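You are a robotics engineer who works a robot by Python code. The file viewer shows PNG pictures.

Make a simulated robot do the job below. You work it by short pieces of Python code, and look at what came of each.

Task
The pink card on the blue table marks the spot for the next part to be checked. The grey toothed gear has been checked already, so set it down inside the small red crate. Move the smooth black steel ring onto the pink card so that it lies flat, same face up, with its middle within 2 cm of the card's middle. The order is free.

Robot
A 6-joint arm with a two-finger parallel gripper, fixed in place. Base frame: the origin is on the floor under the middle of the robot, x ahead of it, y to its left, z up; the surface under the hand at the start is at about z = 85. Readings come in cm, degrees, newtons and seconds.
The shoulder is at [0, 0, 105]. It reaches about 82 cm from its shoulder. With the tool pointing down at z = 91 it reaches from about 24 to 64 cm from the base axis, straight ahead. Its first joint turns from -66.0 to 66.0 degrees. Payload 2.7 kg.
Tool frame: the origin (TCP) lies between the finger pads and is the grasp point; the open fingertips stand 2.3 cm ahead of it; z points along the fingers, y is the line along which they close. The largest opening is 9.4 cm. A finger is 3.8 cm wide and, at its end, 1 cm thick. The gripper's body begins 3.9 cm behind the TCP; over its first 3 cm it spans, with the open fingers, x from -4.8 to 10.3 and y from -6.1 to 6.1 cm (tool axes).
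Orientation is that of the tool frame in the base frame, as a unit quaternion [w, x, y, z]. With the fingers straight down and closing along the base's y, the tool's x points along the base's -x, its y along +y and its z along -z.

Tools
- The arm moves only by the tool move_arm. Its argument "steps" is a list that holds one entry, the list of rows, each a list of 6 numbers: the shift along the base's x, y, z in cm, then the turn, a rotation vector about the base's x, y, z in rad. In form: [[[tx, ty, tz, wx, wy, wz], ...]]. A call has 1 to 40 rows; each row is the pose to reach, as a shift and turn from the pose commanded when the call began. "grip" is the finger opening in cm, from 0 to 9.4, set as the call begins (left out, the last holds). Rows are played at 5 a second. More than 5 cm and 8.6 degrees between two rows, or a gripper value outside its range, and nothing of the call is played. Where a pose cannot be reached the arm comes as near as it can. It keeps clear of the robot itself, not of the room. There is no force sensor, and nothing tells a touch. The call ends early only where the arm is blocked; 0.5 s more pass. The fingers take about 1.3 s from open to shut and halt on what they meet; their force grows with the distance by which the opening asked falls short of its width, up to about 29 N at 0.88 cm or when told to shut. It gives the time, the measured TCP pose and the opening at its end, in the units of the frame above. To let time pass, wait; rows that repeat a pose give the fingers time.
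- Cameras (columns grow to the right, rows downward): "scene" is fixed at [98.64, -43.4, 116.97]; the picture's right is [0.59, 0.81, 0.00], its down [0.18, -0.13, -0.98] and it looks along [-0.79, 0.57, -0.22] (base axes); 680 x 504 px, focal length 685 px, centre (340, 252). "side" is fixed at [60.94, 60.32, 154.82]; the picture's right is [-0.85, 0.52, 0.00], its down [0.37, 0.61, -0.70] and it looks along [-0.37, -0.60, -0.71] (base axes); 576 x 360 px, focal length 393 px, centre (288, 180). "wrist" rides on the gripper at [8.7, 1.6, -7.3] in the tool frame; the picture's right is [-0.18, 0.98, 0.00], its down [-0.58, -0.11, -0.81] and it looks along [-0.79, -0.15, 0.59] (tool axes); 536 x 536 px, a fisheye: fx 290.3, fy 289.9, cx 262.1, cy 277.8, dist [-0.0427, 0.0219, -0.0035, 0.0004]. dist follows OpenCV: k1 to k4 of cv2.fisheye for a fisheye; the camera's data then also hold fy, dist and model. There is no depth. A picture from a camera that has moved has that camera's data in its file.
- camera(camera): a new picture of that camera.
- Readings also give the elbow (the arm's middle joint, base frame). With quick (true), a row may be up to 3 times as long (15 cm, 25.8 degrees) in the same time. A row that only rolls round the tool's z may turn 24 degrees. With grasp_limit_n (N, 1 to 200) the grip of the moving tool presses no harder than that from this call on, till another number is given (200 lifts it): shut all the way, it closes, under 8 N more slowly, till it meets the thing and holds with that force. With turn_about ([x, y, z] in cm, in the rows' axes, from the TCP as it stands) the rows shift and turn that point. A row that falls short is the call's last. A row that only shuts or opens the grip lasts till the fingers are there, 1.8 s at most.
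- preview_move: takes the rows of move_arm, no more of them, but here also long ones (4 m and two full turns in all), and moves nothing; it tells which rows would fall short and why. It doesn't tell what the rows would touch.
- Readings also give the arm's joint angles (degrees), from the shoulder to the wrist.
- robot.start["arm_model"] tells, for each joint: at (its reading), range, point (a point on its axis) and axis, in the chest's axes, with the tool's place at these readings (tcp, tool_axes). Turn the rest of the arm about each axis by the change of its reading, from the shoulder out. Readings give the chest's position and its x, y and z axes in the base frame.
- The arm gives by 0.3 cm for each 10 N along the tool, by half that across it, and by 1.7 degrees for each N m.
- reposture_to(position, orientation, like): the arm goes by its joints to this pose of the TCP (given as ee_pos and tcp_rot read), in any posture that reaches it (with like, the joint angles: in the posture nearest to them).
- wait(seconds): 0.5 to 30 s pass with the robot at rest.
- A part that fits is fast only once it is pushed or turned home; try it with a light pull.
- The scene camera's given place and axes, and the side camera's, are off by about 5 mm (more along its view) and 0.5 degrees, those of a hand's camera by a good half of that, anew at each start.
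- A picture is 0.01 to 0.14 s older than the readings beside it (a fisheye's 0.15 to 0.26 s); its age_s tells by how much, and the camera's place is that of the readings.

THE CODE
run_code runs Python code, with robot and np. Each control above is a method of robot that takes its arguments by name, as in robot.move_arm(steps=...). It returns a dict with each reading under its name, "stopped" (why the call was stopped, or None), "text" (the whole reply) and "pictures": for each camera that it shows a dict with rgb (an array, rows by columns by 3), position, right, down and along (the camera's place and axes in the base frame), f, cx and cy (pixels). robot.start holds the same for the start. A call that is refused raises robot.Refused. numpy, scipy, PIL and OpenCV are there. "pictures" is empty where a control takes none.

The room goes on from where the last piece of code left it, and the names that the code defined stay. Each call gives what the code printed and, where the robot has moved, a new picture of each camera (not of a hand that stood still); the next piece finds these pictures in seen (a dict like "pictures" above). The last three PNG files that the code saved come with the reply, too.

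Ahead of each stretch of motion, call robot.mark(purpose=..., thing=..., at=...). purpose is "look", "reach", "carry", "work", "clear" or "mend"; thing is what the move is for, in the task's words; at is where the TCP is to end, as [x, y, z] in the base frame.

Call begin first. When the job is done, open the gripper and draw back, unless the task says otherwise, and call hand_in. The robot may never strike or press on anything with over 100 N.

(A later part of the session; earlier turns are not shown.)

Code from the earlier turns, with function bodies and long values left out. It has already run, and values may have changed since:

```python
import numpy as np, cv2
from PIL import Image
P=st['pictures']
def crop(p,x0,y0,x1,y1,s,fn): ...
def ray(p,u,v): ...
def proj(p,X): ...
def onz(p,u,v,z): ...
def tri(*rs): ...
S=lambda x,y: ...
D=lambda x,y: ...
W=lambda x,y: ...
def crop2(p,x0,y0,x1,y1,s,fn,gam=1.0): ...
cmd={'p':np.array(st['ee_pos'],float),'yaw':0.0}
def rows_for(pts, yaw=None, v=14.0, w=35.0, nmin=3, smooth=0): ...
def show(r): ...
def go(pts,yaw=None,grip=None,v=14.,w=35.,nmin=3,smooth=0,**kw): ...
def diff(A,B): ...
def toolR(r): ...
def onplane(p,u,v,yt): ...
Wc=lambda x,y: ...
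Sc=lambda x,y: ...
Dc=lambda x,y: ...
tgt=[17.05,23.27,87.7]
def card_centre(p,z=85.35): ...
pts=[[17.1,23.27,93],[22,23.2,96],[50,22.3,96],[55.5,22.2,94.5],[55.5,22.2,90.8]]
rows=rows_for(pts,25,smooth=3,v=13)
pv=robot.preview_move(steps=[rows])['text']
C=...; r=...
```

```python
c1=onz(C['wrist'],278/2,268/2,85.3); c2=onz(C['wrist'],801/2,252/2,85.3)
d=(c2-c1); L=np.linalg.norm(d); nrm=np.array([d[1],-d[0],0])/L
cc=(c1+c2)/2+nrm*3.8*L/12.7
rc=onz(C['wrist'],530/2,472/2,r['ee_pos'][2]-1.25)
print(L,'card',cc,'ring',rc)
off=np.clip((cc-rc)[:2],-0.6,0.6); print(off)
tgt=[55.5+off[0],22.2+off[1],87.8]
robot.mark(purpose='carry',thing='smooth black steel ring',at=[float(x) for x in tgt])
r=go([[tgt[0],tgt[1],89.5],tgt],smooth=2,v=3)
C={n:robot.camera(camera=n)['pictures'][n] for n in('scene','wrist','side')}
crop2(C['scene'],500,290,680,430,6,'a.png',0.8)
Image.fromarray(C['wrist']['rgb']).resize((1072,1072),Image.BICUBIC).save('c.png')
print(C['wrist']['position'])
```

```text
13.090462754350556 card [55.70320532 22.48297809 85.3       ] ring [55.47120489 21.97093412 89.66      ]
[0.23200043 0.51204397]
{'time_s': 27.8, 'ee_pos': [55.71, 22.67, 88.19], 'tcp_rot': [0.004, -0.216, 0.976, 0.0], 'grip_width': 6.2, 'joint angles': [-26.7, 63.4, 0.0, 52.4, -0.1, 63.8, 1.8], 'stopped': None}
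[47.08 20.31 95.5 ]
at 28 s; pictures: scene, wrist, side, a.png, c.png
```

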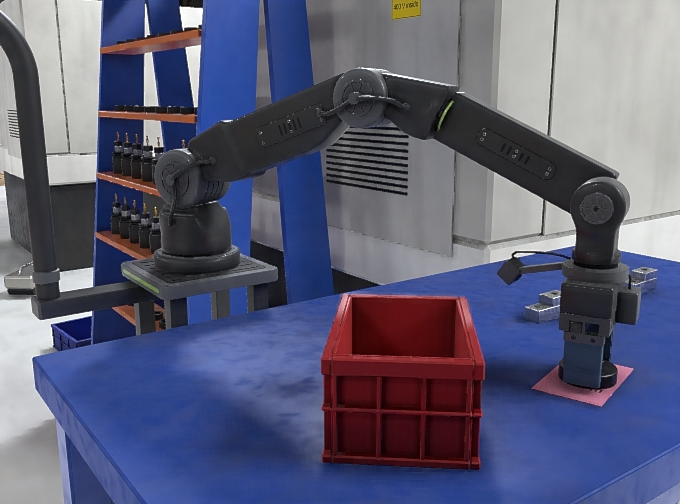

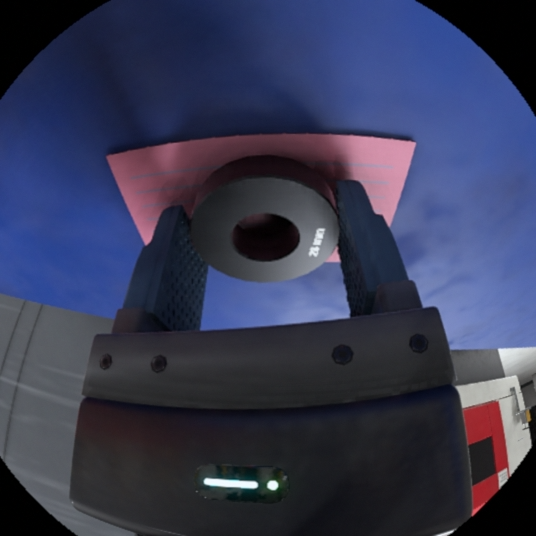

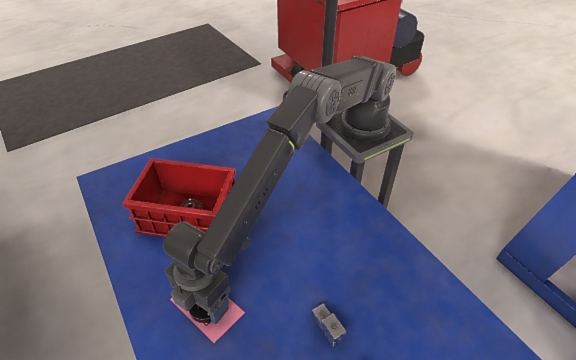

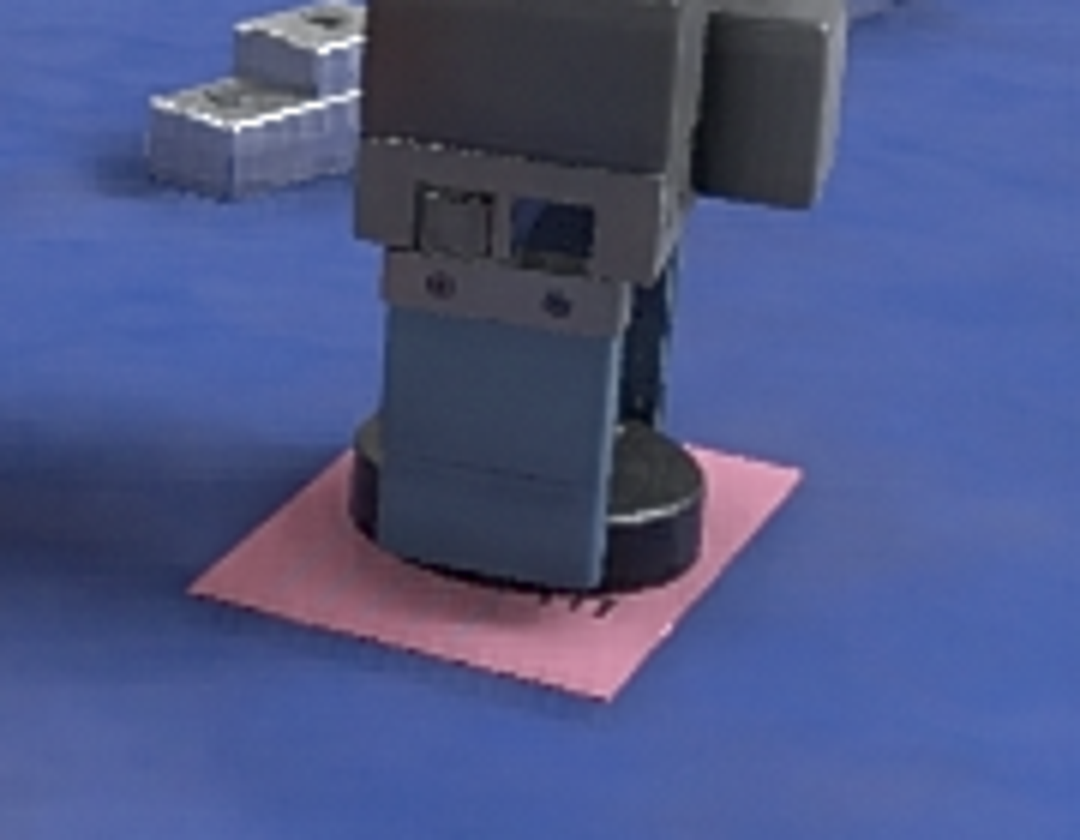

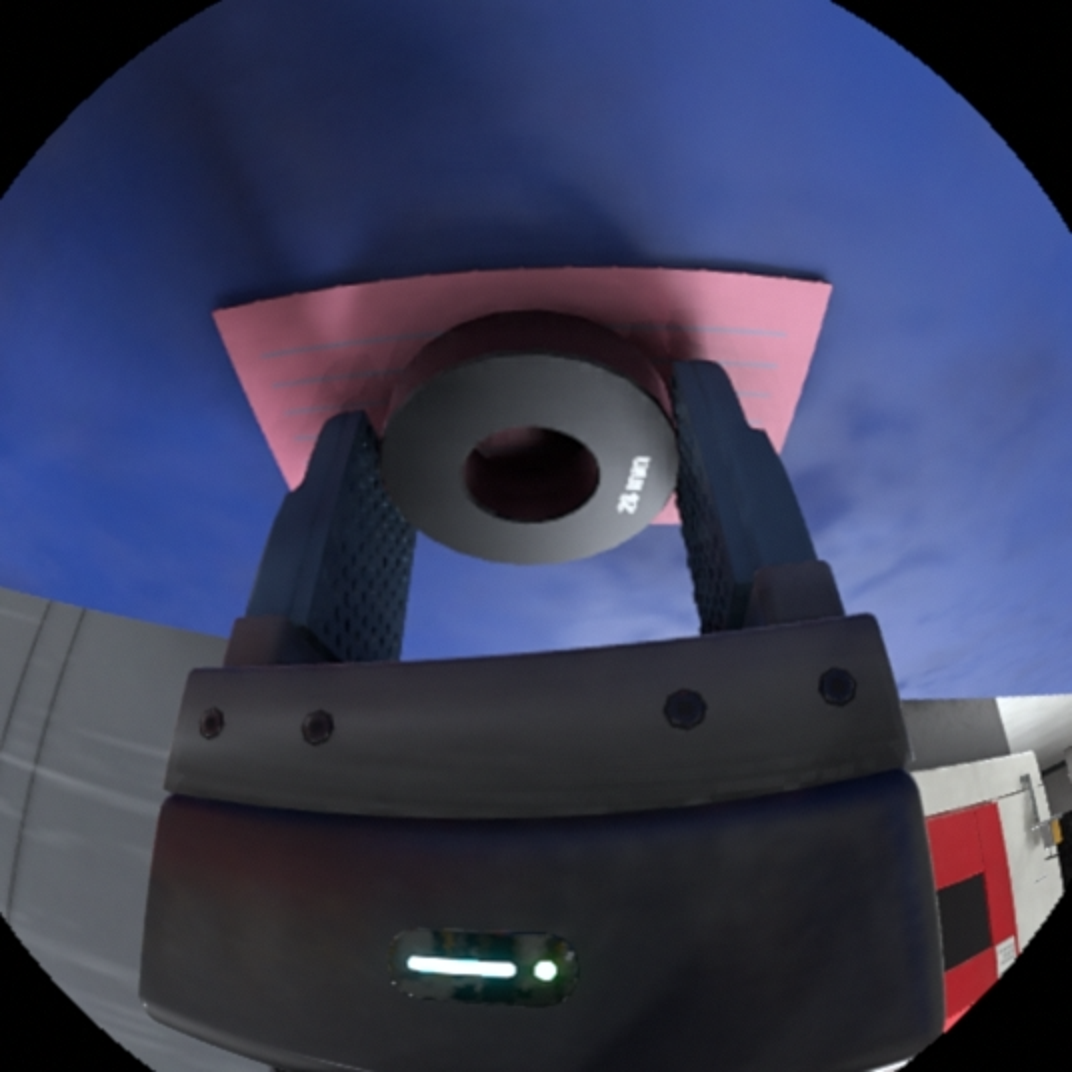

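```python
tgt=[float(cmd['p'][0]),float(cmd['p'][1]),100.0]
robot.mark(purpose='clear',thing='smooth black steel ring',at=tgt)
zs=[0.1,0.2,0.25,0.3]+list(0.3+11.9*(0.5-0.5*np.cos(np.pi*np.arange(1,8)/7)))
r=robot.move_arm(steps=[[[0,0,float(z),0,0,0] for z in zs]],grip=9.4); cmd['p']=np.array(tgt); show(r)
C={n:robot.camera(camera=n)['pictures'][n] for n in('scene','wrist','side')}
crop2(C['scene'],500,290,680,430,6,'a.png',0.8)
crop2(C['side'],115,150,275,350,5,'b.png',0.8)
Image.fromarray(C['wrist']['rgb']).resize((1072,1072),Image.BICUBIC).save('c.png')
```

```text
{'time_s': 30.4, 'ee_pos': [55.76, 22.53, 100.25], 'tcp_rot': [0.0, -0.216, 0.976, -0.003], 'grip_width': 9.37, 'joint angles': [-26.7, 55.6, 0.0, 45.5, -0.3, 79.0, 1.7], 'stopped': None}
at 30 s; pictures: scene, wrist, side, a.png, b.png, c.png
```

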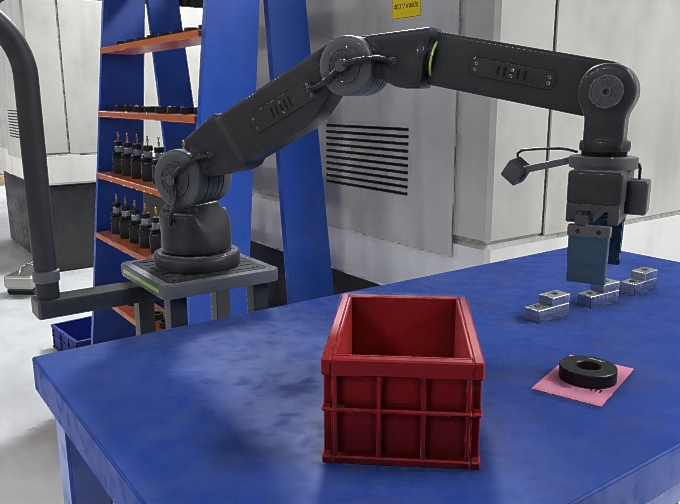

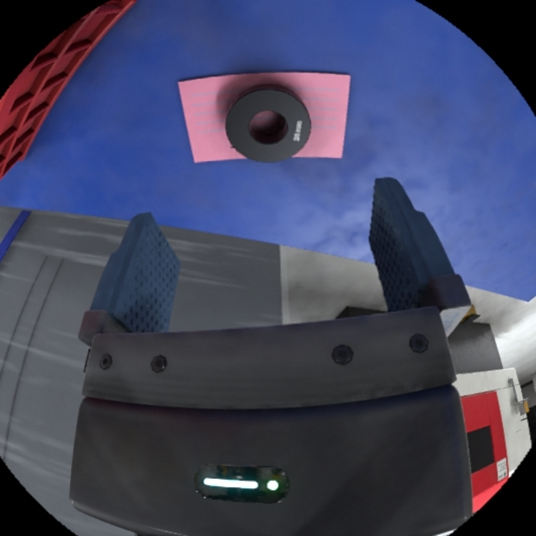

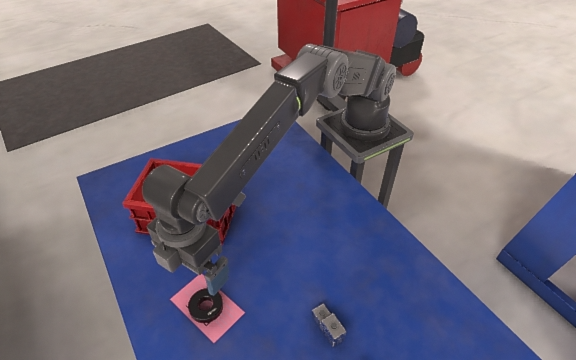

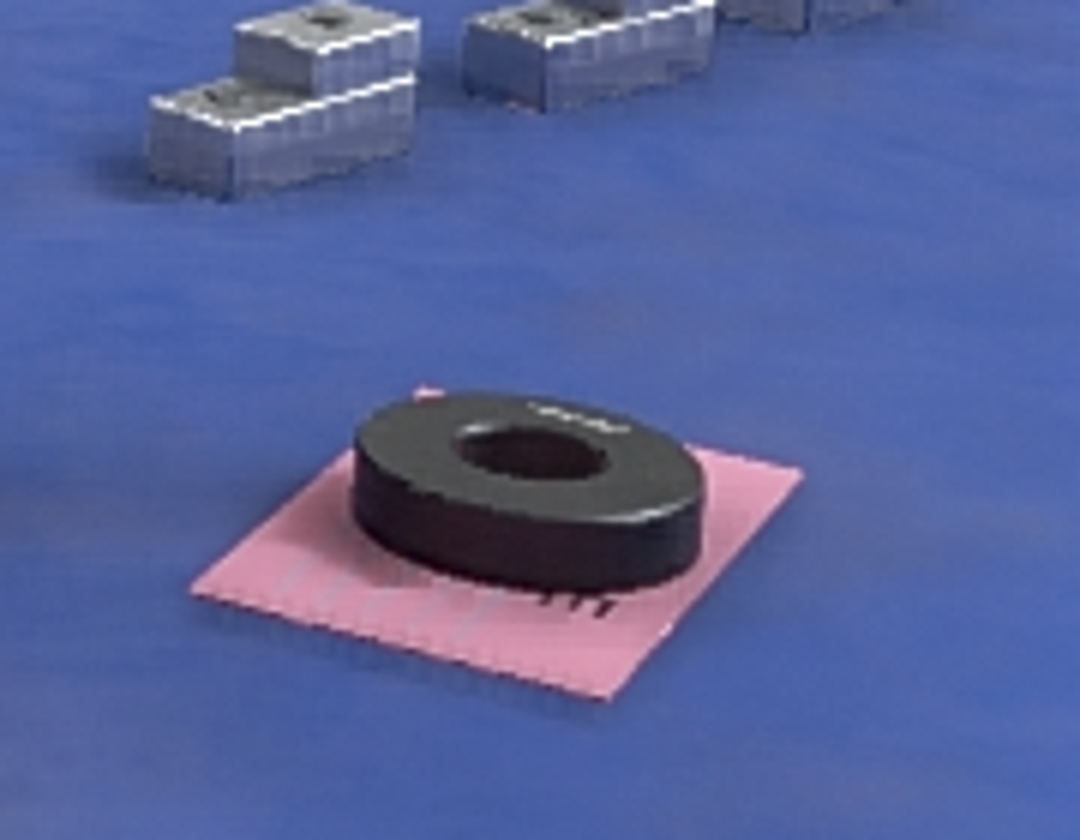

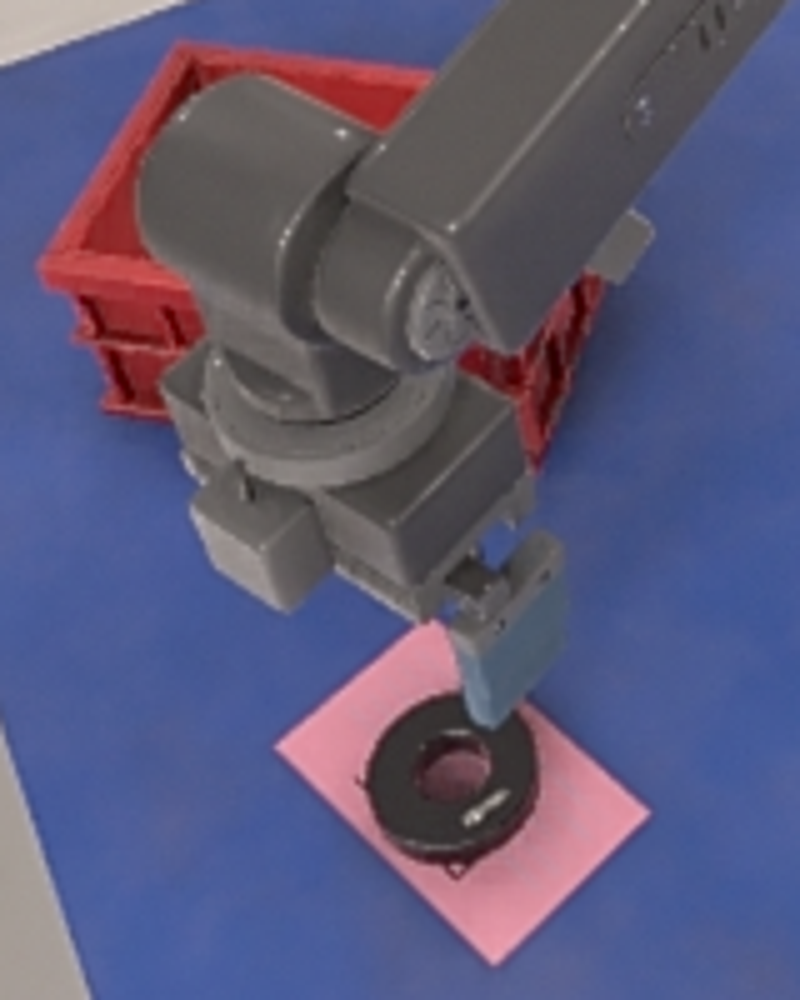

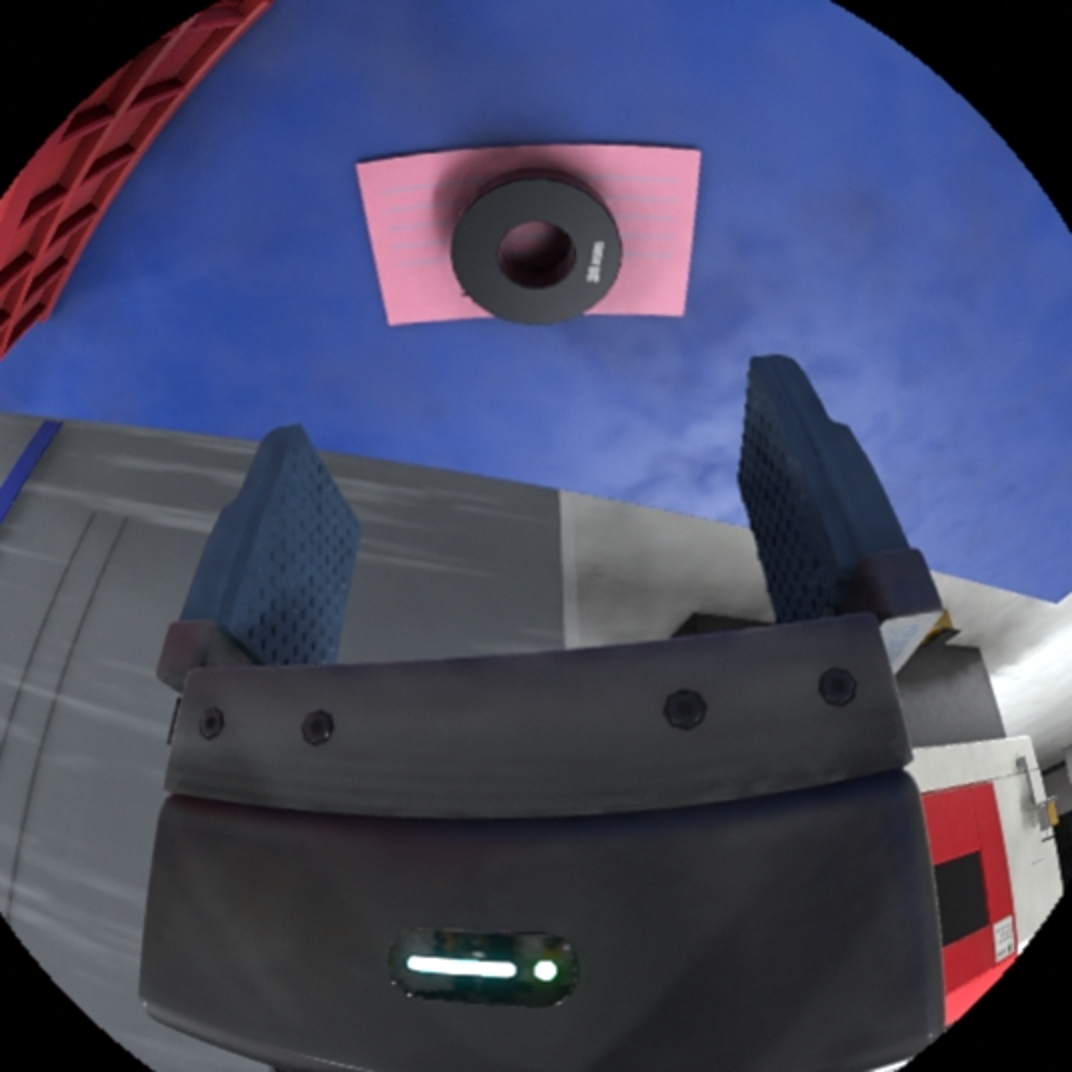

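```python
cs=np.array([onz(C['wrist'],x/2,y/2,85.4) for x,y in[(357,163),(701,150),(684,317),(389,326)]]).mean(0)
rc=onz(C['wrist'],537/2,254/2,86.9); print('wrist',cs,rc,np.linalg.norm((cs-rc)[:2]))
X,e=tri(ray(C['scene'],500+532/6,290+452/6),ray(C['side'],115+452/5,150+766/5)); print('fixed',X,e,np.linalg.norm(X[:2]-[55.55,22.3]))
E={n:robot.camera(camera=n)['pictures'][n] for n in('scene','side')}
diff(C,E)
```

```text
wrist [55.65559538 22.61510265 85.4       ] [55.83558817 22.82844656 86.9       ] 0.2791290520937169
fixed [55.74 22.53 87.06] [0.09, 0.09] 0.29832867780352934
scene 2.0 0
side 2.0 0
at 30 s; pictures: none, as the robot has not moved
```

Request:
hand_in()

```text
Handed in.
```

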